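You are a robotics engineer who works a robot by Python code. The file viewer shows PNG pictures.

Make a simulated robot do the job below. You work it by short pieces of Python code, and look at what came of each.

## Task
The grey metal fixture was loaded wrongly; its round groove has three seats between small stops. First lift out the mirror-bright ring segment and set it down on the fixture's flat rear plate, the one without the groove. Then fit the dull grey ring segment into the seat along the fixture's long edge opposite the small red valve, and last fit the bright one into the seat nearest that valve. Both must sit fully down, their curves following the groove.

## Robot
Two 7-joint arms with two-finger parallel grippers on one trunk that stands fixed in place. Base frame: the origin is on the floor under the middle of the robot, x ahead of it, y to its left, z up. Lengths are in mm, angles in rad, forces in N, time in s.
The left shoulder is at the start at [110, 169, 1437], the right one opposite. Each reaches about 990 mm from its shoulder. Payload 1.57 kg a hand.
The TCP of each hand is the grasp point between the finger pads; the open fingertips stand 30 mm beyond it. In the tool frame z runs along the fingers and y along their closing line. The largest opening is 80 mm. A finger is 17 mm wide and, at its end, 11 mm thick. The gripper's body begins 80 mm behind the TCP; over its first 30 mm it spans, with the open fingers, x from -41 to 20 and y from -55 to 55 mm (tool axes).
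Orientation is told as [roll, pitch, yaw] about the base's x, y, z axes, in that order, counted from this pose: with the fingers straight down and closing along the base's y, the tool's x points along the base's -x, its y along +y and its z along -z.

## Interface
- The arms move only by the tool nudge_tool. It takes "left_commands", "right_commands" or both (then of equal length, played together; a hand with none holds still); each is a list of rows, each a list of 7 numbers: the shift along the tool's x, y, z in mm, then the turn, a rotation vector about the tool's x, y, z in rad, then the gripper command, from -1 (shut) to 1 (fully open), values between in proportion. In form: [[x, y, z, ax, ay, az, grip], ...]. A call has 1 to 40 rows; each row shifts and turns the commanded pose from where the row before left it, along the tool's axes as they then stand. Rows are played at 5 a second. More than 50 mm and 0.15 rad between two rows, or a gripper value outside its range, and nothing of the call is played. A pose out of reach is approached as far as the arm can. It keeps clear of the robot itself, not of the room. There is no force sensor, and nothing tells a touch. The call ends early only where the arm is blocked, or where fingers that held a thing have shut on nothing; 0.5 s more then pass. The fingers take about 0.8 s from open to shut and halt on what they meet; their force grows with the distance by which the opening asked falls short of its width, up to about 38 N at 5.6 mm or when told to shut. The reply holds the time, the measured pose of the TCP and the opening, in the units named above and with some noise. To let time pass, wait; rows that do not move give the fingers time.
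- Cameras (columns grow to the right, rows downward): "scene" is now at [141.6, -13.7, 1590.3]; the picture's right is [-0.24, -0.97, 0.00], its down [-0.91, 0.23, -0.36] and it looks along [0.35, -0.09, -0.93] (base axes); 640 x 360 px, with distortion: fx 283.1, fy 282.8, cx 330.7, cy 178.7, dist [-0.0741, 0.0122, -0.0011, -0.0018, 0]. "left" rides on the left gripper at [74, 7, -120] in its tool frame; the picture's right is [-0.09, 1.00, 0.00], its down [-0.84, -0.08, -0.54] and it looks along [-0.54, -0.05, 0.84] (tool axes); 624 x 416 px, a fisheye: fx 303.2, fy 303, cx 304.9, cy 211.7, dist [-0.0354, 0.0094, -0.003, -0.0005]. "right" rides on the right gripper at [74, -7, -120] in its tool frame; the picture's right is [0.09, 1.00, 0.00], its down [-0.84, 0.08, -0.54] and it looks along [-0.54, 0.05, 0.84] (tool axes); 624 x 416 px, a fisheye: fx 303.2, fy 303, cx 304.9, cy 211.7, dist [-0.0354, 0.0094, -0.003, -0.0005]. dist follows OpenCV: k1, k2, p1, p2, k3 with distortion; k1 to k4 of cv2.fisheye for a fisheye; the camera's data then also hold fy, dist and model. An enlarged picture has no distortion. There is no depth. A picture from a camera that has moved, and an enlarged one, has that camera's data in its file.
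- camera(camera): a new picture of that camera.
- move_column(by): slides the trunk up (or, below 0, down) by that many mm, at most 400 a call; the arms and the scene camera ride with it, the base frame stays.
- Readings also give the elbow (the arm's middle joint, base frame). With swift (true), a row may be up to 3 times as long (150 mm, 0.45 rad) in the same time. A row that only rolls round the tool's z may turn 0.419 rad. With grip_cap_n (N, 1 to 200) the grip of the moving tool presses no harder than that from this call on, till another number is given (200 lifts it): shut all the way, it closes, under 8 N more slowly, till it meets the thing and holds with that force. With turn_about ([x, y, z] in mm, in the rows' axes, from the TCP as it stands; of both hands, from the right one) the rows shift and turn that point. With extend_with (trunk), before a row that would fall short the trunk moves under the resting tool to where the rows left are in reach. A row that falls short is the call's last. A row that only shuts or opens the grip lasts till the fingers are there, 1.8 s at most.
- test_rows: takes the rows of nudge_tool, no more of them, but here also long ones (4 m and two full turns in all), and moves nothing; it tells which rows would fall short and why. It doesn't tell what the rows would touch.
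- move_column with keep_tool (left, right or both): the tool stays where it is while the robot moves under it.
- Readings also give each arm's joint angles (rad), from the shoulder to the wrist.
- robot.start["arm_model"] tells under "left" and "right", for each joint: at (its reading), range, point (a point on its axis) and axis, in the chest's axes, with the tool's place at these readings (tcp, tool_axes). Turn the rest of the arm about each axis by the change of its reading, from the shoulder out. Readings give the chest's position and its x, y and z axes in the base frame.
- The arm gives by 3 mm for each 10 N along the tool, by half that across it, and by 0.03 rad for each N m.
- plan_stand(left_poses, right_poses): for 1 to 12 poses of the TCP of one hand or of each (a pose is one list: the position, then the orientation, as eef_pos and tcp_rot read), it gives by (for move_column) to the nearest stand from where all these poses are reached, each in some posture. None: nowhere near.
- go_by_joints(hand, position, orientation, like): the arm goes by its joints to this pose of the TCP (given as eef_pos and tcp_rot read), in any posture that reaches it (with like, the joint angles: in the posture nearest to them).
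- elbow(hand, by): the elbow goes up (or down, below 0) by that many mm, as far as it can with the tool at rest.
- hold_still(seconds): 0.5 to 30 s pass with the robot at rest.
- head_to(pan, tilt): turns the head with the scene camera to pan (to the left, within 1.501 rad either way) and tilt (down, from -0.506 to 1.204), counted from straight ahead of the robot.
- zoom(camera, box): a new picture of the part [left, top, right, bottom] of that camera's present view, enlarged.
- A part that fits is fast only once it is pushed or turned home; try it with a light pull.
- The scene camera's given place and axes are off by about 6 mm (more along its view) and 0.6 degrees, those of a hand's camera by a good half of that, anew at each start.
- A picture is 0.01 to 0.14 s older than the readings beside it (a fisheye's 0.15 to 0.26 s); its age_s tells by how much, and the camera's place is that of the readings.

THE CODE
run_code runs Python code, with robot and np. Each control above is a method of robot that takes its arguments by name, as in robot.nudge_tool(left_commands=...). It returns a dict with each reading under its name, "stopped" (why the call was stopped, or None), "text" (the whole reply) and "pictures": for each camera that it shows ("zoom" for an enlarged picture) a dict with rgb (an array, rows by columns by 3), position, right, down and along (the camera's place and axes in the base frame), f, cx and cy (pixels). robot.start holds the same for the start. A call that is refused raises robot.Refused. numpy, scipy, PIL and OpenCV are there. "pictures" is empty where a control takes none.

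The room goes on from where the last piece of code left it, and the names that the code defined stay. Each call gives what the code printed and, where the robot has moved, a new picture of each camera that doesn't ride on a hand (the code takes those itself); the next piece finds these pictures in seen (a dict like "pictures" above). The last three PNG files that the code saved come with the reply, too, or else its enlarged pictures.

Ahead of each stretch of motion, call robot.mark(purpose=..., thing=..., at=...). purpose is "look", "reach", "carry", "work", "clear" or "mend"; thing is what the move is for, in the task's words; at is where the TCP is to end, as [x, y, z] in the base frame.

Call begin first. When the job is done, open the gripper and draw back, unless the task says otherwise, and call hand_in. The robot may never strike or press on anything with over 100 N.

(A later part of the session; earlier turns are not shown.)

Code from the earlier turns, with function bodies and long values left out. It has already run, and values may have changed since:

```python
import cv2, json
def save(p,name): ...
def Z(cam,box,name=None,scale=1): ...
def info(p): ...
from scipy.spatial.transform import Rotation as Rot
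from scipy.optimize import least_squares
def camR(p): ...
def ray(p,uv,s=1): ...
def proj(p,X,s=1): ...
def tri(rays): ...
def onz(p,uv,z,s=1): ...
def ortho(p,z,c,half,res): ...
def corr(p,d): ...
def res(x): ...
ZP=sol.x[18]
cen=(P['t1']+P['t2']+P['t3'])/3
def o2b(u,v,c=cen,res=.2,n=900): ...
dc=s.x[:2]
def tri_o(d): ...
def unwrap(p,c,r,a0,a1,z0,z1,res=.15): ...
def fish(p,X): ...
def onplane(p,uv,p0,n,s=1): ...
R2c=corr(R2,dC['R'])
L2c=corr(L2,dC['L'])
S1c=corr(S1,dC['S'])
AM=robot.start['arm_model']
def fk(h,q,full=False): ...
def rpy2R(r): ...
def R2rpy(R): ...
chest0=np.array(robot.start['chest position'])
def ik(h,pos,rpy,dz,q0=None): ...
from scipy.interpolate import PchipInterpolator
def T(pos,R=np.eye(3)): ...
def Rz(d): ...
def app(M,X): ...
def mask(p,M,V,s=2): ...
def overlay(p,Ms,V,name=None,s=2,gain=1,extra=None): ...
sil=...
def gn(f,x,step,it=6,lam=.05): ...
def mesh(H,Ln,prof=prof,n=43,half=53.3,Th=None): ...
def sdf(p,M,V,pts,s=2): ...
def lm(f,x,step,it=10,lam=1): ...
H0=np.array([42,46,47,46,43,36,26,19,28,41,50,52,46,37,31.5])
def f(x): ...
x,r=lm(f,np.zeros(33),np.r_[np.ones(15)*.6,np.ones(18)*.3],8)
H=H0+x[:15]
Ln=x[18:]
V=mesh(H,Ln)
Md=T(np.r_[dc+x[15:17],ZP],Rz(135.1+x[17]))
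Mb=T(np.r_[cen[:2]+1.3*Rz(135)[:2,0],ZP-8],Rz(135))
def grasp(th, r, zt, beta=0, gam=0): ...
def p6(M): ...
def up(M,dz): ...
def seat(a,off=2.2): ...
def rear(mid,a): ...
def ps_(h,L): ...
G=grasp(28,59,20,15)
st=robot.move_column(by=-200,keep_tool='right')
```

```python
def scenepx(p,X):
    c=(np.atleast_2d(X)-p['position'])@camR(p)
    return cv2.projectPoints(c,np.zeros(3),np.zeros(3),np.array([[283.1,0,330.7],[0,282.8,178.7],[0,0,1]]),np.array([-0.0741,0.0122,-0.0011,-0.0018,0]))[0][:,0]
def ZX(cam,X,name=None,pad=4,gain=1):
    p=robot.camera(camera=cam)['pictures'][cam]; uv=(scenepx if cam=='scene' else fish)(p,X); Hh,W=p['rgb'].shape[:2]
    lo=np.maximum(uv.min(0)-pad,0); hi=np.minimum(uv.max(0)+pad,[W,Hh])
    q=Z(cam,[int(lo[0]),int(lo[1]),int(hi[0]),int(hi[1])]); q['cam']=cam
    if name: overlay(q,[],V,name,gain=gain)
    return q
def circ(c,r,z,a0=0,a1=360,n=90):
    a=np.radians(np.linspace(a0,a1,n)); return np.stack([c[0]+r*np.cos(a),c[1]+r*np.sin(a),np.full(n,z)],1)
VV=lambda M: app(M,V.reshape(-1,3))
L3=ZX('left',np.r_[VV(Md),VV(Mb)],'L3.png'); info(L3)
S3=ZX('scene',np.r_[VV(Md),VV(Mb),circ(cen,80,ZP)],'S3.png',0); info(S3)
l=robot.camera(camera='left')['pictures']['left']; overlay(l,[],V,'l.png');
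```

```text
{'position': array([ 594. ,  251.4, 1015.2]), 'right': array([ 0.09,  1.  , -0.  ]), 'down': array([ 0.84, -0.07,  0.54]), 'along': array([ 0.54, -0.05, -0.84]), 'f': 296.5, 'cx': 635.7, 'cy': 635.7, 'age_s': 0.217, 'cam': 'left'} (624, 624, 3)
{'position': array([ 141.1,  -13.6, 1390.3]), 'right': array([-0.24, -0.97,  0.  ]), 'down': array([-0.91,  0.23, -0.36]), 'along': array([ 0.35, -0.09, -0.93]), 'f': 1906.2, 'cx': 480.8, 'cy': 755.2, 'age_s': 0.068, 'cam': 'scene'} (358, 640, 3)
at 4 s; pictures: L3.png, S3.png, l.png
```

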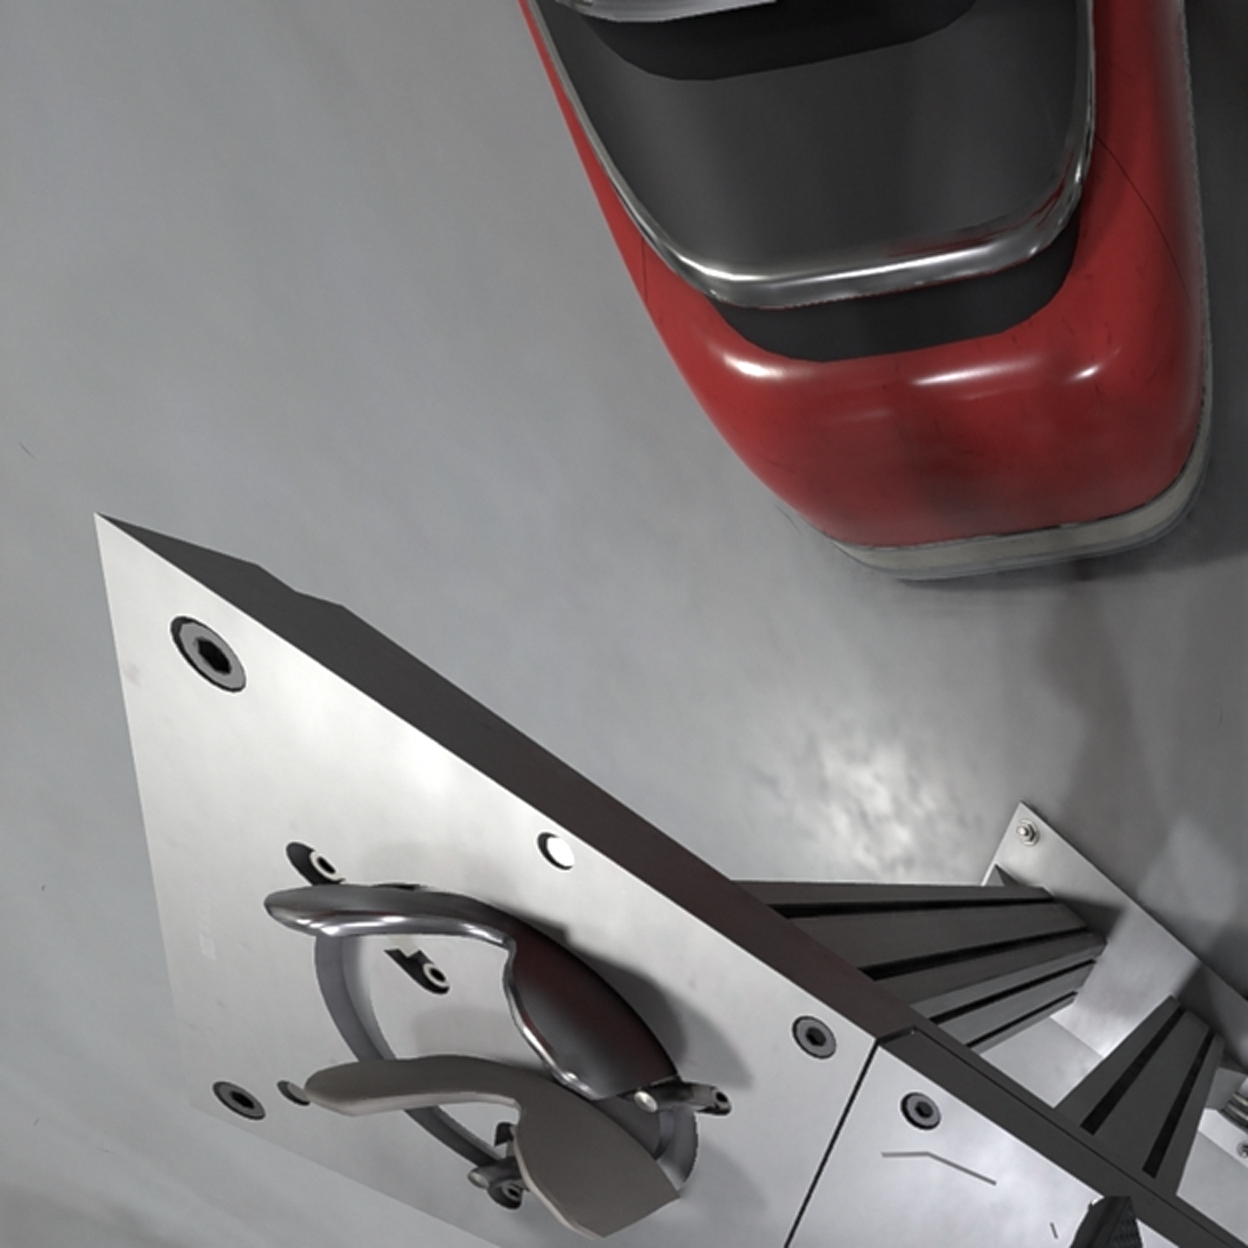

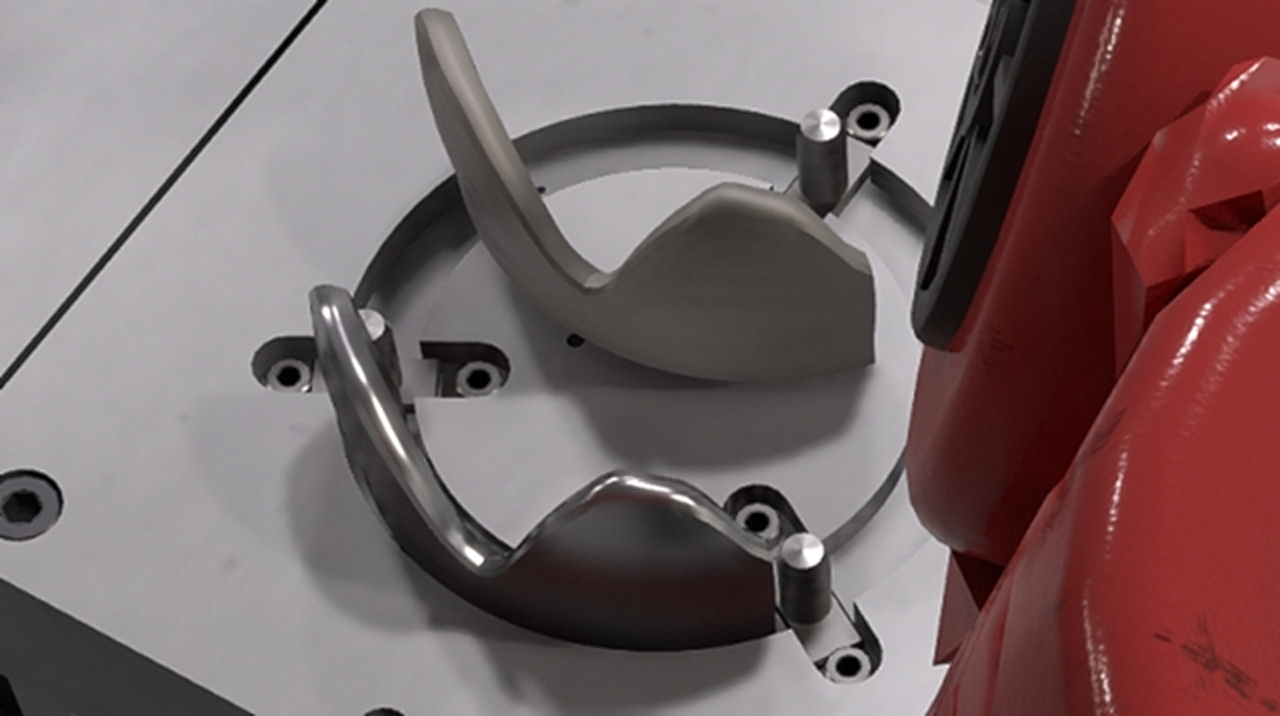

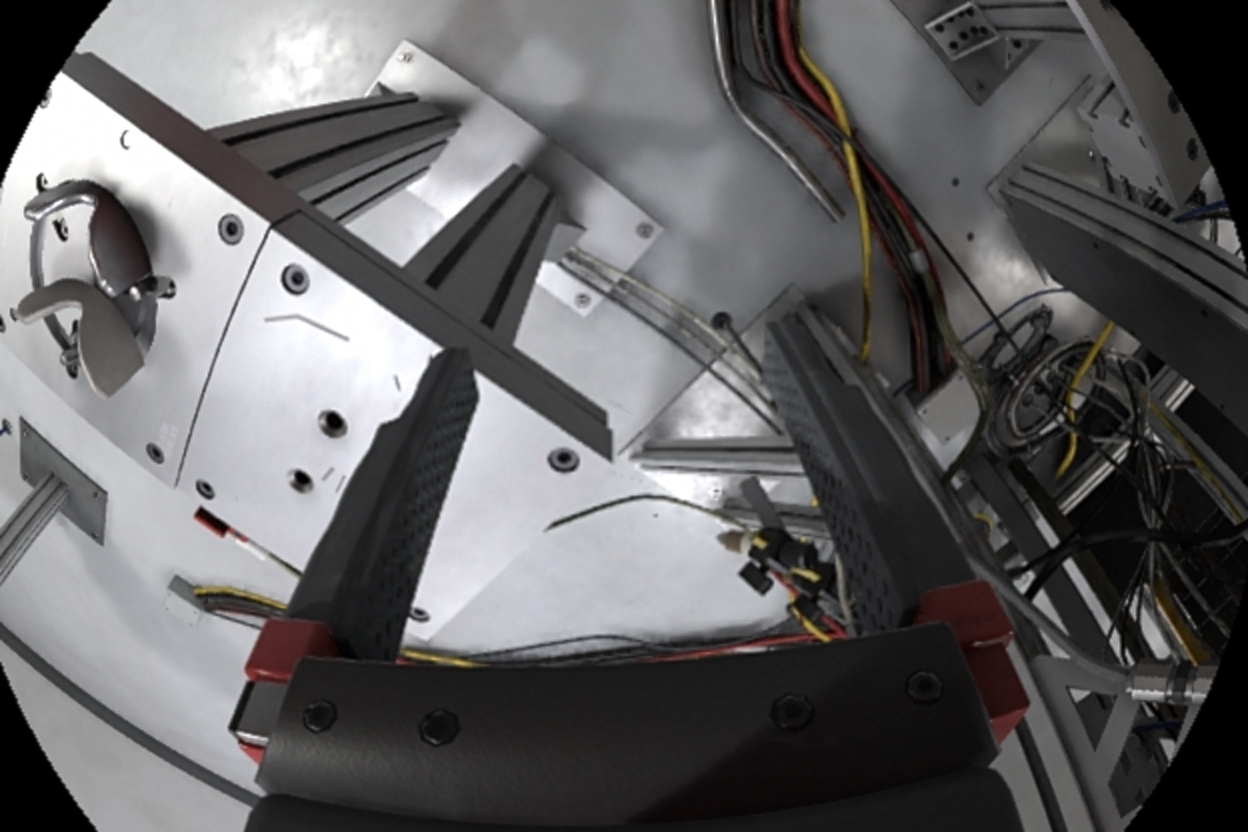

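```python
def pose(s,h='left'): return T(s[h+'_eef_pos'],rpy2R(s[h+'_tcp_rot']))
inv=np.linalg.inv
def g_(mm): return float(np.clip(mm/40-1,-1,1))
def rows_from(M0,Ms,grips):
    out=[];A=M0
    for M,g in zip(Ms,grips):
        D=inv(A)@M; out.append([float(v) for v in np.r_[D[:3,3],Rot.from_matrix(D[:3,:3]).as_rotvec(),g]]); A=M
    return out
def path(M0,via,M1,n,rot=(0,1)):
    # Bezier through control points, min-jerk-like timing
    ctrl=np.array([M0[:3,3]]+[np.array(v,float) for v in via]+[M1[:3,3]]); rv=Rot.from_matrix(M1[:3,:3]@M0[:3,:3].T).as_rotvec(); out=[]
    for i in range(1,n+1):
        t=i/n; s=t*t*(3-2*t); c=ctrl.copy()
        while len(c)>1: c=c[:-1]*(1-s)+c[1:]*s
        w=np.clip((s-rot[0])/(rot[1]-rot[0]),0,1)
        out.append(T(c[0],Rot.from_rotvec(rv*w).as_matrix()@M0[:3,:3]))
    return out
G=grasp(28,59,20,8); Mr=rear([715,110],110)
L=[up(Mb@G,60),Mb@G,up(Mb@G,45),up(Mr@G,35),Mr@G,up(Mr@G,50),up(Md@G,50),Md@G,up(Md@G,25),up(seat(135)@G,35),seat(135)@G,up(seat(135)@G,60),up(Mr@G,50),Mr@G,up(Mr@G,35),up(seat(15)@G,45),seat(15)@G,up(seat(15)@G,80)]
print(robot.test_rows(left_commands=rows_from(pose(st),L,[0]*len(L)))['text'])
for m in L: print(np.array(p6(m)))
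```

```text
left hand would fall short: row 1, 2, 3, 4, 10, 11, 12, 13 (row 1: joint 3, 6 at its end (1 is at the shoulder); short by 253.0 mm and 1.012 rad; another posture of the arm reaches the last pose; with extend_with the robot looks for a place from which the rows are in reach)
[570.76 -57.45 857.75  -0.    -0.14   1.27]
[570.76 -57.45 797.75  -0.    -0.14   1.27]
[570.76 -57.45 842.75  -0.    -0.14   1.27]
[687.86  92.81 840.75   0.    -0.14   0.84]
[687.86  92.81 805.75   0.    -0.14   0.84]
[687.86  92.81 855.75   0.    -0.14   0.84]
[625.27 -90.2  855.75   0.    -0.14   1.28]
[625.27 -90.2  805.75   0.    -0.14   1.28]
[625.27 -90.2  830.75   0.    -0.14   1.28]
[570.12 -56.81 832.75  -0.    -0.14   1.27]
[570.12 -56.81 797.75  -0.    -0.14   1.27]
[570.12 -56.81 857.75  -0.    -0.14   1.27]
[687.86  92.81 855.75   0.    -0.14   0.84]
[687.86  92.81 805.75   0.    -0.14   0.84]
[687.86  92.81 840.75   0.    -0.14   0.84]
[671.75 -27.76 842.75   0.    -0.14  -0.82]
[671.75 -27.76 797.75   0.    -0.14  -0.82]
[671.75 -27.76 877.75   0.    -0.14  -0.82]
at 4 s; pictures: scene
```

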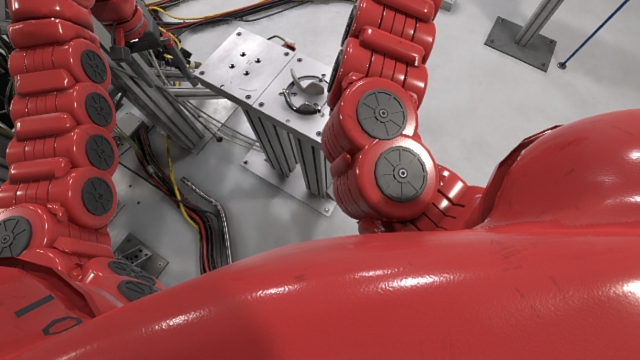

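```python
M0=pose(st)
for via in ([],[[680,60,870]],[[660,0,860]]):
    Ms=path(M0,via,L[0],16); print(robot.test_rows(left_commands=rows_from(M0,Ms,[0]*16))['text'])
lo,hi=np.array(AM['left']['range']).T
def ikm(M,dz,q0,fix3=None):
    pt=M[:3,3]-chest0-[0,0,dz]+[-4,0,4]
    def f(q):
        p,R=fk('left',q); return np.r_[p-pt,200*Rot.from_matrix(R@M[:3,:3].T).as_rotvec(),100*(q[2]-fix3)]
    s=least_squares(f,q0); return s.x,np.linalg.norm(s.fun[:6])
for dz in [-200,-150]:
  for i in [0,1,4,7,16,17]:
    for j3 in [-.6,-.45,-.3]:
        q,e=ikm(L[i],dz,[.5,.55,j3,-.05,0,-.5,1],j3); print(dz,i,q,round(e,1))
```

```text
left hand would fall short: row 5, 6, 7, 8, 9, 10, 11, 12, 13, 14, 15, 16 (row 5: joint 3, 6 at its end (1 is at the shoulder); short by 9.0 mm and 0.035 rad; the last pose is in reach with the trunk moved by 100.0 mm; with extend_with the robot looks for a place from which the rows are in reach)
left hand would fall short: row 10, 11, 12, 13, 14, 15 (row 10: joint 3, 6 at its end (1 is at the shoulder); short by 24.0 mm and 0.087 rad; the last pose is in reach with the trunk moved by 100.0 mm; with extend_with the robot looks for a place from which the rows are in reach)
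left hand would fall short: row 9, 10, 11, 12, 13, 14, 15 (row 9: joint 3, 6 at its end (1 is at the shoulder); short by 7.0 mm and 0.035 rad; the last pose is in reach with the trunk moved by 100.0 mm; with extend_with the robot looks for a place from which the rows are in reach)
-200 0 [ 0.36  0.58 -0.6   0.01  0.04 -0.58  2.11] 0.0
-200 0 [ 0.12  0.62 -0.45 -0.08  0.11 -0.5   2.01] 0.0
-200 0 [-0.09  0.63 -0.3  -0.13  0.05 -0.46  1.93] 0.0
-200 1 [ 0.33  0.51 -0.6   0.   -0.17 -0.55  2.14] 0.0
-200 1 [ 0.11  0.56 -0.45 -0.08 -0.03 -0.46  2.07] 0.0
-200 1 [-0.1   0.57 -0.3  -0.12 -0.04 -0.42  1.98] 0.0
-200 4 [ 0.54  0.39 -0.55  0.17 -0.54 -0.65  1.12] 3.9
-200 4 [ 0.46  0.48 -0.45  0.06 -0.23 -0.56  1.24] 0.0
-200 4 [ 0.25  0.53 -0.3  -0.02 -0.12 -0.49  1.19] 0.0
-200 7 [ 0.13  0.4  -0.5   0.17 -0.48 -0.68  1.9 ] 8.9
-200 7 [ 0.05  0.42 -0.43  0.17 -0.41 -0.68  1.89] 1.8
-200 7 [-0.09  0.5  -0.3   0.04 -0.17 -0.58  1.95] 0.0
-200 16 [ 0.4   0.38 -0.53  0.18 -0.37 -0.63 -0.38] 5.4
-200 16 [ 0.34  0.45 -0.45  0.1  -0.13 -0.56 -0.3 ] 0.0
-200 16 [ 0.14  0.52 -0.3   0.    0.04 -0.48 -0.37] 0.0
-200 17 [ 0.42  0.44 -0.53  0.2  -0.21 -0.69 -0.32] 5.2
-200 17 [ 0.36  0.52 -0.45  0.1   0.04 -0.61 -0.27] 0.0
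-200 17 [ 0.16  0.58 -0.3  -0.    0.15 -0.52 -0.37] 0.0
-150 0 [ 0.33  0.52 -0.6   0.   -0.13 -0.55  2.13] 0.0
-150 0 [ 0.11  0.57 -0.45 -0.08 -0.01 -0.47  2.06] 0.0
-150 0 [-0.1   0.58 -0.3  -0.13 -0.03 -0.42  1.98] 0.0
-150 1 [ 0.32  0.43 -0.6   0.02 -0.39 -0.54  2.14] 0.0
-150 1 [ 0.1   0.5  -0.45 -0.06 -0.18 -0.45  2.11] 0.0
-150 1 [-0.11  0.52 -0.3  -0.11 -0.13 -0.4   2.03] 0.0
-150 4 [ 0.51  0.35 -0.53  0.16 -0.6  -0.61  1.12] 5.9
-150 4 [ 0.44  0.41 -0.45  0.1  -0.39 -0.56  1.2 ] 0.0
-150 4 [ 0.25  0.48 -0.3   0.   -0.2  -0.48  1.21] 0.0
-150 7 [ 0.1   0.37 -0.47  0.16 -0.53 -0.64  1.89] 11.2
-150 7 [ 0.02  0.38 -0.41  0.16 -0.46 -0.64  1.88] 4.4
-150 7 [-0.1   0.44 -0.3   0.08 -0.27 -0.58  1.93] 0.0
-150 16 [ 0.37  0.35 -0.51  0.17 -0.42 -0.59 -0.4 ] 7.6
-150 16 [ 0.3   0.36 -0.44  0.17 -0.33 -0.59 -0.41] 0.5
-150 16 [ 0.14  0.46 -0.3   0.03 -0.05 -0.47 -0.37] 0.0
-150 17 [ 0.41  0.4  -0.54  0.19 -0.32 -0.65 -0.36] 4.8
-150 17 [ 0.35  0.49 -0.45  0.09 -0.05 -0.57 -0.28] 0.0
-150 17 [ 0.15  0.54 -0.3  -0.01  0.08 -0.49 -0.37] 0.0
at 4 s; pictures: scene
```

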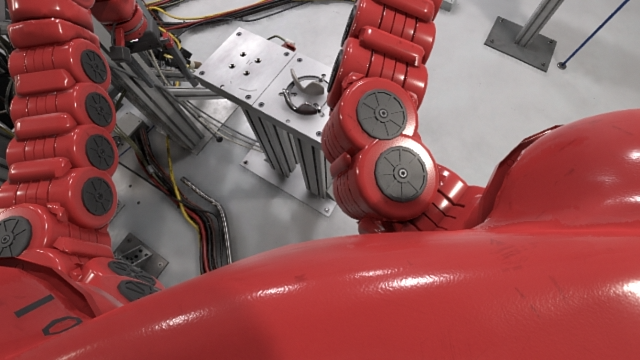

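```python
Mpre=up(Mb@G,68)
q1,e=ikm(Mpre,-200,[.2,.6,-.48,-.05,0,-.5,2],-.48); print(q1,e)
q0=np.array(st['left_joint angles'])
for t in np.linspace(0,1,11):
    p,R,pts=fk('left',q0+(q1-q0)*t,True); off=chest0+[4,0,-204]; print(round(t,1),p+off,'tip',p+off+30*R[:,2],R2rpy(R),'elbow',pts[3]+off,'wrist',pts[5]+off)
```

```text
[ 0.17  0.63 -0.48 -0.07  0.13 -0.52  2.02] 2.4302078064784534e-13
0.0 [669.7  245.5  895.07] tip [669.78 245.47 865.07] [-0. -0.  0.] elbow [ 478.92  267.57 1110.77] wrist [ 669.19  245.64 1110.07]
0.1 [671.11 209.45 891.32] tip [671.05 209.88 861.32] [0.01 0.   0.12] elbow [ 483.76  241.76 1118.28] wrist [ 671.6   206.26 1106.3 ]
0.2 [669.5  174.07 887.61] tip [669.36 174.96 857.63] [ 0.03 -0.    0.24] elbow [ 486.61  215.59 1125.75] wrist [ 670.57  167.58 1102.52]
0.3 [665.03 139.64 884.01] tip [664.87 140.99 854.04] [ 0.04 -0.01  0.36] elbow [ 487.42  189.22 1133.18] wrist [ 666.27  129.92 1098.79]
0.4 [657.88 106.42 880.55] tip [657.75 108.2  850.61] [ 0.05 -0.02  0.48] elbow [ 486.18  162.81 1140.56] wrist [ 658.88   93.54 1095.17]
0.5 [648.24  74.62 877.31] tip [648.2   76.84 847.39] [ 0.06 -0.04  0.61] elbow [ 482.87  136.55 1147.88] wrist [ 648.61   58.69 1091.72]
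0.6 [636.34  44.45 874.31] tip [636.44  47.07 844.43] [ 0.06 -0.06  0.74] elbow [ 477.52  110.61 1155.13] wrist [ 635.68   25.59 1088.49]
0.7 [622.41  16.05 871.62] tip [622.71  19.05 841.77] [ 0.06 -0.08  0.87] elbow [ 470.13   85.15 1162.31] wrist [ 620.32   -5.57 1085.52]
0.8 [606.68 -10.46 869.27] tip [607.23  -7.09 839.47] [ 0.05 -0.1   1.  ] elbow [ 460.75   60.36 1169.41] wrist [ 602.78  -34.65 1082.87]
0.9 [589.38 -34.98 867.3 ] tip [590.24 -31.28 837.54] [ 0.03 -0.12  1.14] elbow [ 449.45   36.39 1176.42] wrist [ 583.28  -61.52 1080.57]
1.0 [570.76 -57.45 865.75] tip [571.98 -53.45 836.04] [-0.   -0.14  1.27] elbow [ 436.27   13.42 1183.33] wrist [ 562.08  -86.09 1078.66]
at 4 s; pictures: none, as the robot has not moved
```

```python
robot.mark(purpose='reach',thing='mirror-bright ring segment',at=p6(Mb@G)[:3])
st=robot.go_by_joints(hand='left',position=p6(Mpre)[:3],orientation=p6(Mpre)[3:],like=[float(v) for v in q1]); print(st['text']); print(np.array(p6(Mpre)))
Mc=Mpre.copy()
L4=ZX('left',np.r_[VV(Md),VV(Mb),circ(cen,80,ZP)],'L4.png'); info(L4)
L4b=ZX('left',VV(Mb),'L4b.png'); info(L4b)
l=robot.camera(camera='left')['pictures']['left']; overlay(l,[],V,'l.png');
```

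```text
Traceback (most recent call last):
  File "code17", line 3, in <module>
    st=robot.go_by_joints(hand='left',position=p6(Mpre)[:3],orientation=p6(Mpre)[3:],like=[float(v) for v in q1]); print(st['text']); print(np.array(p6(Mpre)))
Refused: it found no way there; nothing moved
at 4 s; pictures: scene
```

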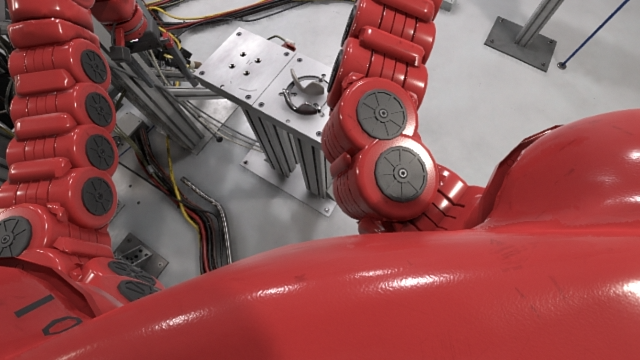

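```python
for dzp in [0,30,45,60,68]:
    Mx=up(Mb@G,dzp); print(dzp,ps_('left',[Mx]))
    Ms=path(M0,[],Mx,16); print(robot.test_rows(left_commands=rows_from(M0,Ms,[0]*16))['text'])
    print(robot.test_rows(left_commands=rows_from(M0,Ms,[0]*16),right_commands=[[2,-8,4,0,0,0,1]]*16)['text'])
```

```text
0 by: 100.0
left hand would fall short: row 5, 6, 7, 8, 9, 10, 11, 12, 13, 14, 15, 16 (row 5: joint 3, 6 at its end (1 is at the shoulder); short by 11.0 mm and 0.035 rad; the last pose is in reach with the trunk moved by 50.0 mm; with extend_with the robot looks for a place from which the rows are in reach)
left hand would fall short: row 5, 6, 7, 8, 9, 10, 11, 12, 13, 14, 15, 16 (row 5: joint 3, 6 at its end (1 is at the shoulder); short by 11.0 mm and 0.035 rad; the last pose is in reach with the trunk moved by 50.0 mm; with extend_with the robot looks for a place from which the rows are in reach)
30 by: 100.0
left hand would fall short: row 5, 6, 7, 8, 9, 10, 11, 12, 13, 14, 15, 16 (row 5: joint 3, 6 at its end (1 is at the shoulder); short by 10.0 mm and 0.035 rad; the last pose is in reach with the trunk moved by 100.0 mm; with extend_with the robot looks for a place from which the rows are in reach)
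left hand would fall short: row 5, 6, 7, 8, 9, 10, 11, 12, 13, 14, 15, 16 (row 5: joint 3, 6 at its end (1 is at the shoulder); short by 10.0 mm and 0.035 rad; the last pose is in reach with the trunk moved by 100.0 mm; with extend_with the robot looks for a place from which the rows are in reach)
45 by: 100.0
left hand would fall short: row 5, 6, 7, 8, 9, 10, 11, 12, 13, 14, 15, 16 (row 5: joint 3, 6 at its end (1 is at the shoulder); short by 9.0 mm and 0.035 rad; the last pose is in reach with the trunk moved by 100.0 mm; with extend_with the robot looks for a place from which the rows are in reach)
left hand would fall short: row 5, 6, 7, 8, 9, 10, 11, 12, 13, 14, 15, 16 (row 5: joint 3, 6 at its end (1 is at the shoulder); short by 9.0 mm and 0.035 rad; the last pose is in reach with the trunk moved by 100.0 mm; with extend_with the robot looks for a place from which the rows are in reach)
60 by: 100.0
left hand would fall short: row 5, 6, 7, 8, 9, 10, 11, 12, 13, 14, 15, 16 (row 5: joint 3, 6 at its end (1 is at the shoulder); short by 9.0 mm and 0.035 rad; the last pose is in reach with the trunk moved by 100.0 mm; with extend_with the robot looks for a place from which the rows are in reach)
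left hand would fall short: row 5, 6, 7, 8, 9, 10, 11, 12, 13, 14, 15, 16 (row 5: joint 3, 6 at its end (1 is at the shoulder); short by 9.0 mm and 0.035 rad; the last pose is in reach with the trunk moved by 100.0 mm; with extend_with the robot looks for a place from which the rows are in reach)
68 by: 100.0
left hand would fall short: row 5, 6, 7, 8, 9, 10, 11, 12, 13, 14, 15, 16 (row 5: joint 3, 6 at its end (1 is at the shoulder); short by 8.0 mm and 0.035 rad; the last pose is in reach with the trunk moved by 100.0 mm; with extend_with the robot looks for a place from which the rows are in reach)
left hand would fall short: row 5, 6, 7, 8, 9, 10, 11, 12, 13, 14, 15, 16 (row 5: joint 3, 6 at its end (1 is at the shoulder); short by 8.0 mm and 0.035 rad; the last pose is in reach with the trunk moved by 100.0 mm; with extend_with the robot looks for a place from which the rows are in reach)
at 4 s; pictures: scene
```

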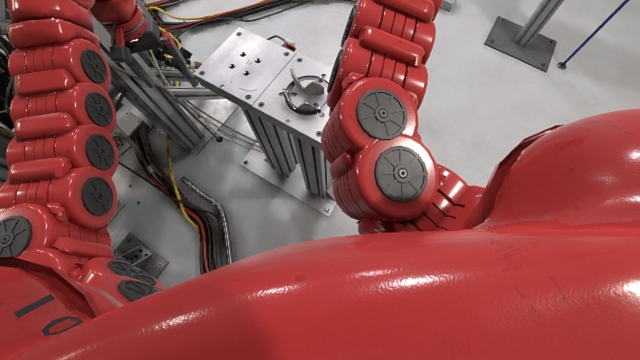

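```python
import time
t0=time.time()
def rotsh(M,d): return T([110,169,0])@T([0,0,0],Rz(d))@T([-110,-169,0])@M
for d in [0,5,10,20,40]:
    print(d,[ps_('left',[rotsh(up(Mb@G,z),d)]) for z in (0,30,60)],[ps_('left',[rotsh(up(Md@G,z),d)]) for z in (0,50)])
for be in [-10,0,8,15]:
    Gx=grasp(28,59,20,be)
    Lx=[Mb@Gx,up(Mb@Gx,45),up(Mr@Gx,45),Mr@Gx,Md@Gx,up(Md@Gx,45),up(seat(15)@Gx,45),seat(15)@Gx]
    print(be,ps_('left',Lx),[ps_('left',[m]) for m in Lx])
print(time.time()-t0)
```

```text
0 ['by: 100.0', 'by: 100.0', 'by: 100.0'] ['by: -100.0', 'by: 0.0']
5 ['by: 100.0', 'by: 100.0', 'by: 100.0'] ['by: -100.0', 'by: 0.0']
10 ['by: 100.0', 'by: 100.0', 'by: 100.0'] ['by: -100.0', 'by: 0.0']
20 ['by: 100.0', 'by: 100.0', 'by: 100.0'] ['by: -100.0', 'by: 0.0']
40 ['by: 100.0', 'by: -100.0', 'by: -100.0'] ['by: 0.0', 'by: 0.0']
-10 by: None ['by: 100.0', 'by: 100.0', 'by: 0.0', 'by: -100.0', 'by: 0.0', 'by: 0.0', 'by: None', 'by: None']
0 by: 100.0 ['by: 100.0', 'by: 100.0', 'by: 0.0', 'by: -100.0', 'by: 0.0', 'by: 0.0', 'by: -100.0', 'by: -100.0']
8 by: 100.0 ['by: 100.0', 'by: 100.0', 'by: 0.0', 'by: 0.0', 'by: -100.0', 'by: 0.0', 'by: 0.0', 'by: 0.0']
15 by: 100.0 ['by: 0.0', 'by: 100.0', 'by: 0.0', 'by: 0.0', 'by: -100.0', 'by: 0.0', 'by: 0.0', 'by: 0.0']
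7.195470809936523
at 4 s; pictures: scene
```

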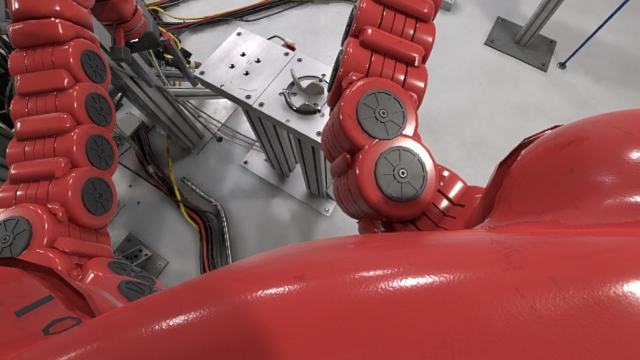

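```python
done=False
for z,j3 in [(58,-.55),(58,-.45),(52,-.55),(52,-.4)]:
    Mpre=up(Mb@G,z); q1,e=ikm(Mpre,-200,[.2,.6,j3,-.05,0,-.5,2],j3)
    try:
        st=robot.go_by_joints(hand='left',position=p6(Mpre)[:3],orientation=p6(Mpre)[3:],like=[float(v) for v in q1]); print(z,j3,st['text']); print(np.array(p6(Mpre))); done=True; Mc=Mpre.copy(); break
    except robot.Refused as ex: print(z,j3,q1,ex)
```

```text
58 -0.55 [ 0.28  0.6  -0.55 -0.03  0.09 -0.55  2.08] it found no way there; nothing moved
58 -0.45 [ 0.12  0.62 -0.45 -0.08  0.1  -0.5   2.01] it found no way there; nothing moved
52 -0.55 [ 0.28  0.59 -0.55 -0.03  0.07 -0.54  2.08] it found no way there; nothing moved
52 -0.4 [ 0.05  0.62 -0.4  -0.1   0.08 -0.48  1.99] it found no way there; nothing moved
at 4 s; pictures: scene
```

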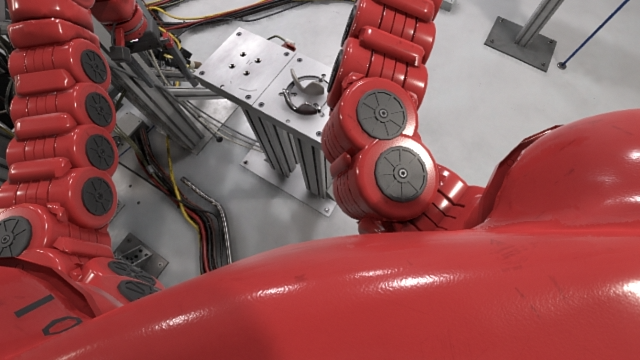

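```python
qr=np.array(st['right_joint angles']); print(fk('right',qr)[0]+chest0+[4,0,-204], st['right_eef_pos'])
for sg in ([1,1,1,1,1,1,1],[1,1,-1,1,1,1,1],[-1,1,-1,1,-1,1,-1],[1,1,-1,1,-1,1,1]):
    print(sg,fk('left',np.array(AM['right']['at'])*sg)[0],AM['right']['tcp'])
Mpre=up(Mb@G,60)
for via in ([[715,230,880],[720,0,870]],[[740,200,880],[690,20,870]],[[730,100,880],[700,-60,860]],[[700,100,880],[690,-100,860]]):
    for n in (20,32):
        Ms=path(M0,via,Mpre,n); print(max(np.hypot(m[0,3]-110,m[1,3]-169) for m in Ms).round(),robot.test_rows(left_commands=rows_from(M0,Ms,[0]*n))['text'])
```

```text
[ 592.1  -318.51  969.69] [640.0, -301.0, 965.0]
[1, 1, 1, 1, 1, 1, 1] [ 629.32  256.4  -391.03] [633.6, -303.1, -382.4]
[1, 1, -1, 1, 1, 1, 1] [ 176.38 -377.51 -269.92] [633.6, -303.1, -382.4]
[-1, 1, -1, 1, -1, 1, -1] [ 648.85   31.6  -391.02] [633.6, -303.1, -382.4]
[1, 1, -1, 1, -1, 1, 1] [ 415.3  -297.31 -391.85] [633.6, -303.1, -382.4]
588.0 left hand would fall short: row 17, 18, 19, 20 (row 17: joint 3, 6 at its end (1 is at the shoulder); short by 5.0 mm and 0.017 rad; the last pose is in reach with the trunk moved by 100.0 mm; with extend_with the robot looks for a place from which the rows are in reach)
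588.0 left hand would fall short: row 27, 28, 29, 30, 31 (row 27: joint 3, 6 at its end (1 is at the shoulder); short by 6.0 mm and 0.017 rad; the last pose is in reach with the trunk moved by 100.0 mm; with extend_with the robot looks for a place from which the rows are in reach)
592.0 left hand would fall short: row 16, 17, 18, 19 (row 16: joint 3, 6 at its end (1 is at the shoulder); short by 6.0 mm and 0.017 rad; the last pose is in reach with the trunk moved by 100.0 mm; with extend_with the robot looks for a place from which the rows are in reach)
592.0 left hand would fall short: row 26, 27, 28, 29, 30 (row 26: joint 3, 6 at its end (1 is at the shoulder); short by 13.0 mm and 0.035 rad; the last pose is in reach with the trunk moved by 100.0 mm; with extend_with the robot looks for a place from which the rows are in reach)
596.0 left hand would fall short: row 18, 19 (row 18: joint 3, 6 at its end (1 is at the shoulder); short by 13.0 mm and 0.035 rad; the last pose is in reach with the trunk moved by 100.0 mm; with extend_with the robot looks for a place from which the rows are in reach)
596.0 left hand would fall short: row 28, 29, 30 (row 28: joint 3, 6 at its end (1 is at the shoulder); short by 9.0 mm and 0.035 rad; the last pose is in reach with the trunk moved by 100.0 mm; with extend_with the robot looks for a place from which the rows are in reach)
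585.0 left hand would fall short: row 18, 19 (row 18: joint 3, 6 at its end (1 is at the shoulder); short by 11.0 mm and 0.035 rad; the last pose is in reach with the trunk moved by 100.0 mm; with extend_with the robot looks for a place from which the rows are in reach)
585.0 left hand would fall short: row 28, 29, 30 (row 28: joint 3, 6 at its end (1 is at the shoulder); short by 6.0 mm and 0.017 rad; the last pose is in reach with the trunk moved by 100.0 mm; with extend_with the robot looks for a place from which the rows are in reach)
at 4 s; pictures: scene
```

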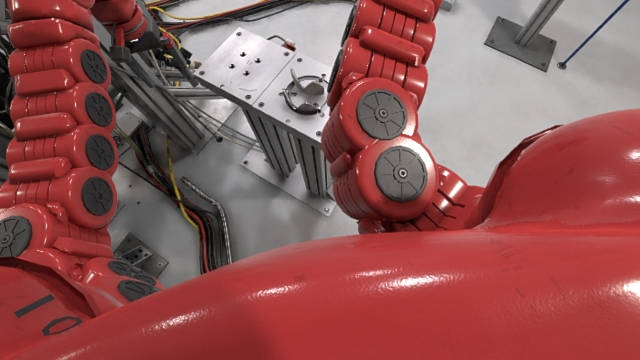

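```python
robot.mark(purpose='reach',thing='mirror-bright ring segment',at=p6(Mb@G)[:3])
st=robot.elbow(hand='left',by=70); print(st['text'])
M0=pose(st)
print(robot.test_rows(left_commands=rows_from(M0,L,[0]*len(L)))['text'])
Ms=path(M0,[],L[0],16); print(robot.test_rows(left_commands=rows_from(M0,Ms,[0]*16))['text'])
```

```text
time_s: 4.9
left_eef_pos: [668.9, 244.2, 893.4]
left_tcp_rot: [-0.002, 0.005, 0.003]
left_opening: 80.3
left_joint angles: [0.918, 0.653, -0.52, -0.017, 0.337, -0.567, 0.133]
left_elbow: [471.6, 267.5, 1167.5]
right_eef_pos: [640.1, -301.7, 964.0]
right_tcp_rot: [-0.001, 0.003, 0.001]
right_opening: 79.8
right_joint angles: [-0.583, 0.625, 0.52, 0.093, -0.298, -0.691, -0.586]
right_elbow: [479.8, -198.8, 1180.3]
trunk travel left (down, up): [-550.0, 340.0]
chest position: [4.4, 0.4, 1150.7]
chest axes: [[1.0, 0.0001, -0.0034], [-0.0001, 1.0, -0.0003], [0.0034, 0.0003, 1.0]]
head pan, tilt: [-0.244, 1.201]
left hand would fall short: row 1, 2, 3, 4, 10, 11, 12, 13 (row 1: joint 3, 6 at its end (1 is at the shoulder); short by 252.0 mm and 1.012 rad; another posture of the arm reaches the last pose; with extend_with the robot looks for a place from which the rows are in reach)
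left hand would fall short: row 6, 7, 8, 9, 10, 11, 12, 13, 14, 15, 16 (row 6: joint 3, 6 at its end (1 is at the shoulder); short by 27.0 mm and 0.105 rad; the last pose is in reach with the trunk moved by 100.0 mm; with extend_with the robot looks for a place from which the rows are in reach)
at 5 s; pictures: scene
```

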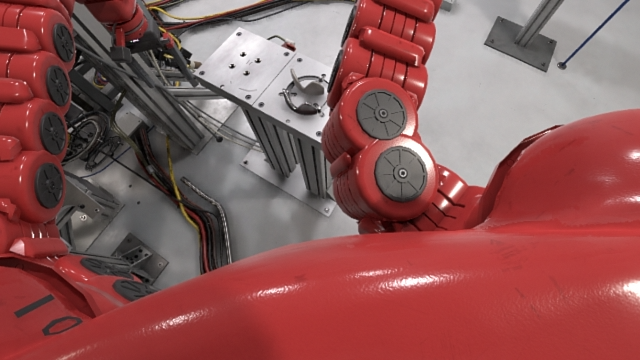

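```python
m=AM['left']; NH=[1,3,2,4,1,3,1]
def hinges(par):
    Hs=[];k=0
    for i in range(7):
        ax=np.array(m['axis'][i]);ax/=np.linalg.norm(ax); p=np.array(m['point'][i]); n=NH[i]
        if n==1: Hs.append((ax,[p])); continue
        e1=np.cross(ax,[1,0.1,0.2]);e1/=np.linalg.norm(e1);e2=np.cross(ax,e1); d=par[k]*e1+par[k+1]*e2;k+=2
        pts=[np.zeros(3)]
        for j in range(n-1): pts.append(pts[-1]+Rot.from_rotvec(ax*(j-(n-2)/2)*m['at'][i]).apply(d))
        pts=np.array(pts); Hs.append((ax,list(pts-pts.mean(0)+p)))
    return Hs
def fk2(q,Hs):
    R=np.eye(3);t=np.zeros(3);out=[]
    for i,(ax,pts) in enumerate(Hs):
        Ri=Rot.from_rotvec(ax*(q[i]-m['at'][i])).as_matrix(); cur=[]
        for p in pts:
            cur.append(R@p+t); t=R@(p-Ri@p)+t; R=R@Ri
        out.append(np.mean(cur,0))
    return R@np.array(m['tcp'])+t,R@np.array(m['tool_axes']).T,np.array(out)
mir=np.array([1,-1,1]); off0=np.array(robot.start['left_eef_pos'])-m['tcp']
def f(par):
    Hs=hinges(par); p,R,o=fk2(AM['right']['at'],Hs)
    return np.r_[p-mir*AM['right']['tcp'],(o-mir*np.array(AM['right']['point'])).ravel(),fk2(st['left_joint angles'],Hs)[0]+off0-[0,0,200]-st['left_eef_pos'],fk2(st['right_joint angles'],Hs)[0]+off0-[0,0,200]-mir*st['right_eef_pos'],par*.001]
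s=least_squares(f,np.zeros(8)); print(s.x,s.fun); HS=hinges(s.x)
def ikm(M,dz,q0,fix3):
    pt=M[:3,3]-off0-[0,0,dz]
    def f(q):
        p,R,_=fk2(q,HS); return np.r_[p-pt,200*Rot.from_matrix(R@M[:3,:3].T).as_rotvec(),100*(q[2]-fix3)]
    s=least_squares(f,q0); return s.x,np.linalg.norm(s.fun[:6])
for dz in [-200,-150,-100]:
  for i in [0,1,4,7,16]:
    for j3 in [-.6,-.3,0]:
        q,e=ikm(L[i],dz,[.5,.55,j3,-.05,0,-.5,1],j3); print(dz,i,q,round(e,1))
```

```text
[ -117.92   -35.62   103.07   -10.07    15.38   -12.73  -202.64 -1104.07] [ 11.09  -4.12 -13.11   0.    -0.5    0.    -3.26   0.77   8.32 -24.76 -29.39  36.66   9.48  -6.65  -9.09  12.2   -4.02 -11.25  11.04  -4.28   7.82  11.1
  -4.19 -13.11  -7.33 -22.91   7.27 -20.55   3.19  -5.52  -0.12  -0.04   0.1   -0.01   0.02  -0.01  -0.2   -1.1 ]
-200 0 [ 0.45  0.57 -0.65  0.03  0.03 -0.61  2.13] 3.5
-200 0 [-0.52  0.3  -0.3   0.48 -1.35 -0.89  1.  ] 0.0
-200 0 [ 0.1   0.09  0.02  0.75  0.87 -1.09  2.03] 0.5
-200 1 [ 0.44  0.44 -0.68  0.06 -0.35 -0.62  2.12] 5.5
-200 1 [-0.45  0.27 -0.3   0.48 -1.18 -0.86  1.1 ] 0.0
-200 1 [-0.84  0.15 -0.    0.63 -0.81 -0.99  1.31] 0.0
-200 4 [ 0.68  0.48 -0.6   0.05 -0.26 -0.57  1.31] 0.0
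-200 4 [ 0.06  0.31 -0.3   0.4  -0.75 -0.81  0.65] 0.0
-200 4 [-0.27  0.22 -0.    0.55 -0.37 -0.93  0.75] 0.0
-200 7 [ 0.34  0.71 -0.6  -0.14  0.41 -0.44  1.94] 0.0
-200 7 [-0.28  0.32 -0.3   0.38 -0.78 -0.83  1.45] 0.0
-200 7 [-0.67  0.21  0.    0.55 -0.52 -0.96  1.46] 0.0
-200 16 [ 0.55  0.43 -0.6   0.1  -0.24 -0.57 -0.26] 0.0
-200 16 [-0.04  0.3  -0.3   0.41 -0.5  -0.81 -0.73] 0.0
-200 16 [-0.24  0.24  0.    0.53  0.19 -0.9  -0.41] 0.0
-150 0 [ 0.44  0.47 -0.68  0.05 -0.28 -0.62  2.13] 5.3
-150 0 [-0.46  0.27 -0.3   0.48 -1.21 -0.87  1.08] 0.0
-150 0 [-0.24  0.07  0.06  0.74  0.4  -1.05  1.88] 1.6
-150 1 [ 0.07  0.25 -0.6   0.32 -1.15 -0.72  1.46] 0.0
-150 1 [-0.38  0.24 -0.3   0.46 -1.02 -0.83  1.21] 0.0
-150 1 [-0.7   0.13  0.    0.62 -0.54 -0.96  1.45] 0.0
-150 4 [ 0.65  0.39 -0.6   0.09 -0.53 -0.58  1.25] 0.0
-150 4 [ 0.13  0.31 -0.3   0.34 -0.61 -0.74  0.79] 0.0
-150 4 [-0.2   0.26  0.    0.46 -0.21 -0.85  0.85] 0.0
-150 7 [ 0.37  0.55 -0.6  -0.06 -0.04 -0.48  2.12] 0.0
-150 7 [-0.17  0.34 -0.3   0.27 -0.53 -0.73  1.68] 0.0
-150 7 [-0.57  0.24  0.    0.48 -0.29 -0.89  1.59] 0.0
-150 16 [ 0.52  0.35 -0.6   0.13 -0.46 -0.57 -0.33] 0.0
-150 16 [ 0.04  0.31 -0.3   0.33 -0.35 -0.72 -0.61] 0.0
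-150 16 [-0.27  0.29  0.    0.41  0.11 -0.79 -0.47] 0.0
-100 0 [ 0.06  0.25 -0.6   0.33 -1.17 -0.73  1.43] 0.0
-100 0 [-0.39  0.25 -0.3   0.47 -1.05 -0.83  1.19] 0.0
-100 0 [-0.73  0.13  0.    0.62 -0.59 -0.97  1.43] 0.0
-100 1 [ 0.14  0.22 -0.6   0.27 -1.09 -0.67  1.57] 0.0
-100 1 [-0.29  0.23 -0.3   0.42 -0.85 -0.78  1.34] 0.0
-100 1 [-0.59  0.15  0.    0.56 -0.33 -0.91  1.56] 0.0
-100 4 [ 0.64  0.32 -0.6   0.11 -0.71 -0.56  1.19] 0.0
-100 4 [ 0.17  0.3  -0.3   0.29 -0.54 -0.67  0.88] 0.0
-100 4 [-0.17  0.29  0.    0.35 -0.14 -0.73  0.92] 0.0
-100 7 [ 0.37  0.46 -0.6  -0.04 -0.29 -0.48  2.16] 0.0
-100 7 [-0.13  0.35 -0.3   0.2  -0.45 -0.65  1.79] 0.0
-100 7 [-0.52  0.33 -0.    0.27 -0.16 -0.7   1.72] 0.0
-100 16 [ 0.51  0.29 -0.6   0.15 -0.61 -0.56 -0.4 ] 0.0
-100 16 [ 0.07  0.3  -0.3   0.28 -0.33 -0.66 -0.58] 0.0
-100 16 [-0.27  0.3   0.    0.32  0.08 -0.69 -0.5 ] 0.0
at 5 s; pictures: none, as the robot has not moved
```

```python
def seq(G,Gd,Mr):
    return [up(Mb@G,60),Mb@G,up(Mb@G,45),up(Mr@G,35),Mr@G,up(Mr@G,50),up(Md@Gd,50),Md@Gd,up(Md@Gd,25),up(seat(135)@Gd,35),seat(135)@Gd,up(seat(135)@Gd,60),up(Mr@G,50),Mr@G,up(Mr@G,35),up(seat(15)@G,45),seat(15)@G,up(seat(15)@G,80)]
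for be,bd in [(8,8),(8,0),(15,0)]:
  for dz in [40,60,80,100,120]:
    Lx=[up(x,-dz) for x in [M0]+seq(grasp(28,59,20,be),grasp(28,59,20,bd),Mr)]
    print(be,bd,dz,robot.test_rows(left_commands=rows_from(M0,Lx,[0]*len(Lx)))['text'][:170])
```

```text
8 8 40 left hand would fall short: row 2, 3, 4, 5, 11, 13, 14 (row 2: joint 3, 6 at its end (1 is at the shoulder); short by 253.0 mm and 1.012 rad; another posture of the arm r
8 8 60 left hand would fall short: row 2, 3, 4, 5, 13, 14 (row 2: joint 3, 6 at its end (1 is at the shoulder); short by 248.0 mm and 0.995 rad; another posture of the arm reach
8 8 80 left hand would fall short: row 2, 13 (row 2: joint 3, 6 at its end (1 is at the shoulder); short by 235.0 mm and 0.942 rad; another posture of the arm reaches the last p
8 8 100 left hand would fall short: row 2, 3, 4 (row 2: joint 2, 3 at its end (1 is at the shoulder); short by 249.0 mm and 0.995 rad; another posture of the arm reaches the last
8 8 120 left hand would fall short: row 2 (row 2: joint 2, 3 at its end (1 is at the shoulder); short by 233.0 mm and 0.925 rad; another posture of the arm reaches the last pose;
8 0 40 left hand would fall short: row 2, 3, 4, 5, 11, 13, 14 (row 2: joint 3, 6 at its end (1 is at the shoulder); short by 253.0 mm and 1.012 rad; another posture of the arm r
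8 0 60 left hand would fall short: row 2, 3, 4, 5, 11, 13, 14 (row 2: joint 3, 6 at its end (1 is at the shoulder); short by 248.0 mm and 0.995 rad; another posture of the arm r
8 0 80 left hand would fall short: row 2, 13 (row 2: joint 3, 6 at its end (1 is at the shoulder); short by 235.0 mm and 0.942 rad; another posture of the arm reaches the last p
8 0 100 left hand would fall short: row 2, 3, 4, 11, 13 (row 2: joint 2, 3 at its end (1 is at the shoulder); short by 249.0 mm and 0.995 rad; another posture of the arm reaches 
8 0 120 left hand would fall short: row 2, 13 (row 2: joint 2, 3 at its end (1 is at the shoulder); short by 233.0 mm and 0.925 rad; another posture of the arm reaches the last p
15 0 40 left hand would fall short: row 2, 3, 4, 5, 11, 13, 14 (row 2: joint 3, 6 at its end (1 is at the shoulder); short by 266.0 mm and 1.065 rad; another posture of the arm r
15 0 60 left hand would fall short: row 2, 3, 4, 5, 11, 13, 14 (row 2: joint 3, 6 at its end (1 is at the shoulder); short by 262.0 mm and 1.047 rad; another posture of the arm r
15 0 80 left hand would fall short: row 2, 13 (row 2: joint 3, 6 at its end (1 is at the shoulder); short by 239.0 mm and 0.96 rad; another posture of the arm reaches the last po
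15 0 100 left hand would fall short: row 2, 3, 4, 5 (row 2: joint 2, 3 at its end (1 is at the shoulder); short by 263.0 mm and 1.065 rad; another posture of the arm reaches the l
15 0 120 left hand would fall short: row 2, 3, 4, 13 (row 2: joint 2, 3 at its end (1 is at the shoulder); short by 252.0 mm and 0.995 rad; another posture of the arm reaches the
at 5 s; pictures: scene
```

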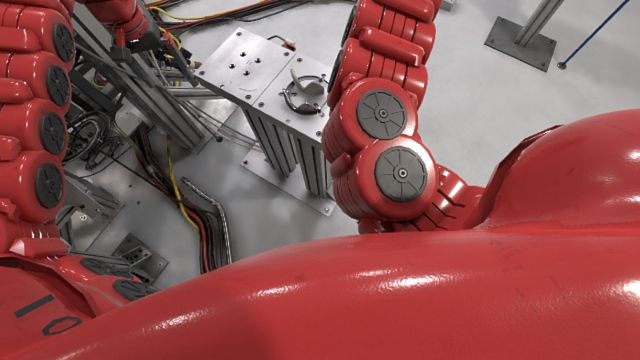

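```python
for be,bd in [(8,8),(8,0),(15,8)]:
  for dz in [80,100,120,140,160,180,200]:
    Sx=seq(grasp(28,59,20,be),grasp(28,59,20,bd),Mr)
    Lx=[up(x,-dz) for x in [M0]+path(M0,[[680,70,875]],Sx[0],10)+Sx[1:]]
    print(be,bd,dz,robot.test_rows(left_commands=rows_from(M0,Lx,[0]*len(Lx)))['text'][:170])
```

```text
8 8 80 left hand would fall short: row 22 (row 22: joint 3, 6 at its end (1 is at the shoulder); short by 6.0 mm and 0.0 rad; another posture of the arm reaches the last pose; w
8 8 100 every row is in reach
8 8 120 every row is in reach
8 8 140 every row is in reach
8 8 160 every row is in reach
8 8 180 left hand would fall short: row 18 (row 18: the arm can't take that pose from this posture; short by 17.0 mm and 0.0 rad; another posture of the arm reaches the last pose
8 8 200 left hand would fall short: row 18, 19, 27 (row 18: the arm can't take that pose from this posture; short by 39.0 mm and 0.0 rad; another posture of the arm reaches the l
8 0 80 left hand would fall short: row 22 (row 22: joint 3, 6 at its end (1 is at the shoulder); short by 11.0 mm and 0.0 rad; another posture of the arm reaches the last pose; 
8 0 100 every row is in reach
8 0 120 left hand would fall short: row 22 (row 22: joint 2, 3 at its end (1 is at the shoulder); short by 11.0 mm and 0.0 rad; another posture of the arm reaches the last pose; 
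8 0 140 every row is in reach
8 0 160 every row is in reach
8 0 180 every row is in reach
8 0 200 left hand would fall short: row 18, 27 (row 18: the arm can't take that pose from this posture; short by 17.0 mm and 0.0 rad; another posture of the arm reaches the last 
15 8 80 left hand would fall short: row 22 (row 22: joint 3, 6 at its end (1 is at the shoulder); short by 6.0 mm and 0.0 rad; another posture of the arm reaches the last pose; w
15 8 100 left hand would fall short: row 22 (row 22: joint 2, 3 at its end (1 is at the shoulder); short by 15.0 mm and 0.0 rad; another posture of the arm reaches the last pose; 
15 8 120 every row is in reach
15 8 140 every row is in reach
15 8 160 every row is in reach
15 8 180 left hand would fall short: row 18 (row 18: the arm can't take that pose from this posture; short by 19.0 mm and 0.0 rad; another posture of the arm reaches the last pose
15 8 200 left hand would fall short: row 18, 19 (row 18: the arm can't take that pose from this posture; short by 39.0 mm and 0.0 rad; another posture of the arm reaches the last
at 5 s; pictures: scene
```

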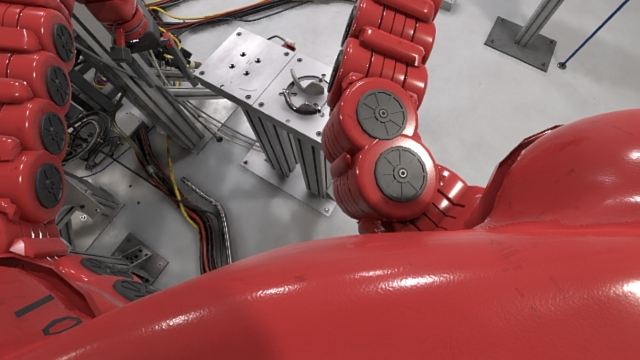

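```python
robot.mark(purpose='reach',thing='mirror-bright ring segment',at=p6(Mb@G)[:3])
st=robot.move_column(by=130,keep_tool='both'); print(st['text'])
M0=pose(st); Mpre=up(Mb@G,60)
Ms=path(M0,[[680,70,880]],Mpre,16); rows=rows_from(M0,Ms,np.linspace(1,g_(40),16))
t=robot.test_rows(left_commands=rows)['text']; print(t)
if t.startswith('every'):
    st=robot.nudge_tool(left_commands=rows); Mc=Mpre.copy(); print(st['text']); print(np.round(p6(Mc),3).tolist())
    L4=ZX('left',np.r_[VV(Md),VV(Mb),circ(cen,80,ZP)],'L4.png'); info(L4)
    L4b=ZX('left',VV(Mb),'L4b.png'); info(L4b)
    l=robot.camera(camera='left')['pictures']['left']; overlay(l,[],V,'l.png');
```

```text
time_s: 7.3
left_eef_pos: [669.1, 245.8, 892.7]
left_tcp_rot: [-0.002, 0.003, 0.003]
left_opening: 80.3
left_joint angles: [0.794, 0.595, -0.468, -0.101, 0.182, -0.433, 0.082]
left_elbow: [491.2, 260.7, 1229.5]
right_eef_pos: [640.0, -301.7, 962.7]
right_tcp_rot: [0.0, 0.005, 0.001]
right_opening: 79.8
right_joint angles: [-0.668, 0.597, 0.611, -0.003, -0.204, -0.543, -0.559]
right_elbow: [473.6, -199.5, 1251.4]
trunk travel left (down, up): [-680.0, 210.0]
chest position: [4.6, 0.7, 1280.4]
chest axes: [[1.0, 0.0, -0.0033], [0.0, 1.0, -0.0003], [0.0033, 0.0003, 1.0]]
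head pan, tilt: [-0.244, 1.201]
every row is in reach
time_s: 11.7
left_eef_pos: [568.3, -58.4, 860.0]
left_tcp_rot: [0.0, -0.14, 1.269]
left_opening: 39.8
left_joint angles: [0.337, 0.618, -0.639, -0.134, 0.168, -0.401, 2.122]
left_elbow: [438.6, 22.0, 1217.1]
right_eef_pos: [639.6, -303.3, 962.8]
right_tcp_rot: [0.0, 0.003, 0.001]
right_opening: 79.8
right_joint angles: [-0.667, 0.599, 0.611, -0.007, -0.213, -0.541, -0.559]
right_elbow: [475.3, -200.5, 1252.6]
left joints allow a turn about the tool's z of: [5.061, -0.873]
trunk travel left (down, up): [-680.0, 210.0]
chest position: [3.8, -0.9, 1281.6]
chest axes: [[1.0, 0.0, -0.0032], [0.0, 1.0, 0.0007], [0.0032, -0.0007, 1.0]]
head pan, tilt: [-0.244, 1.201]
[570.761, -57.446, 857.75, -0.0, -0.14, 1.274]
{'position': array([ 535.2, -141.8,  969.7]), 'right': array([-0.92,  0.38,  0.01]), 'down': array([0.3 , 0.7 , 0.65]), 'along': array([ 0.24,  0.61, -0.76]), 'f': 705.1, 'cx': 551.9, 'cy': 585.7, 'age_s': 0.216, 'cam': 'left'} (624, 624, 3)
{'position': array([ 535.2, -141.8,  969.7]), 'right': array([-0.92,  0.38,  0.01]), 'down': array([0.3 , 0.7 , 0.65]), 'along': array([ 0.24,  0.61, -0.76]), 'f': 1230.6, 'cx': 433.3, 'cy': 565.0, 'age_s': 0.216, 'cam': 'left'} (624, 624, 3)
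at 12 s; pictures: scene, L4.png, L4b.png, l.png
```

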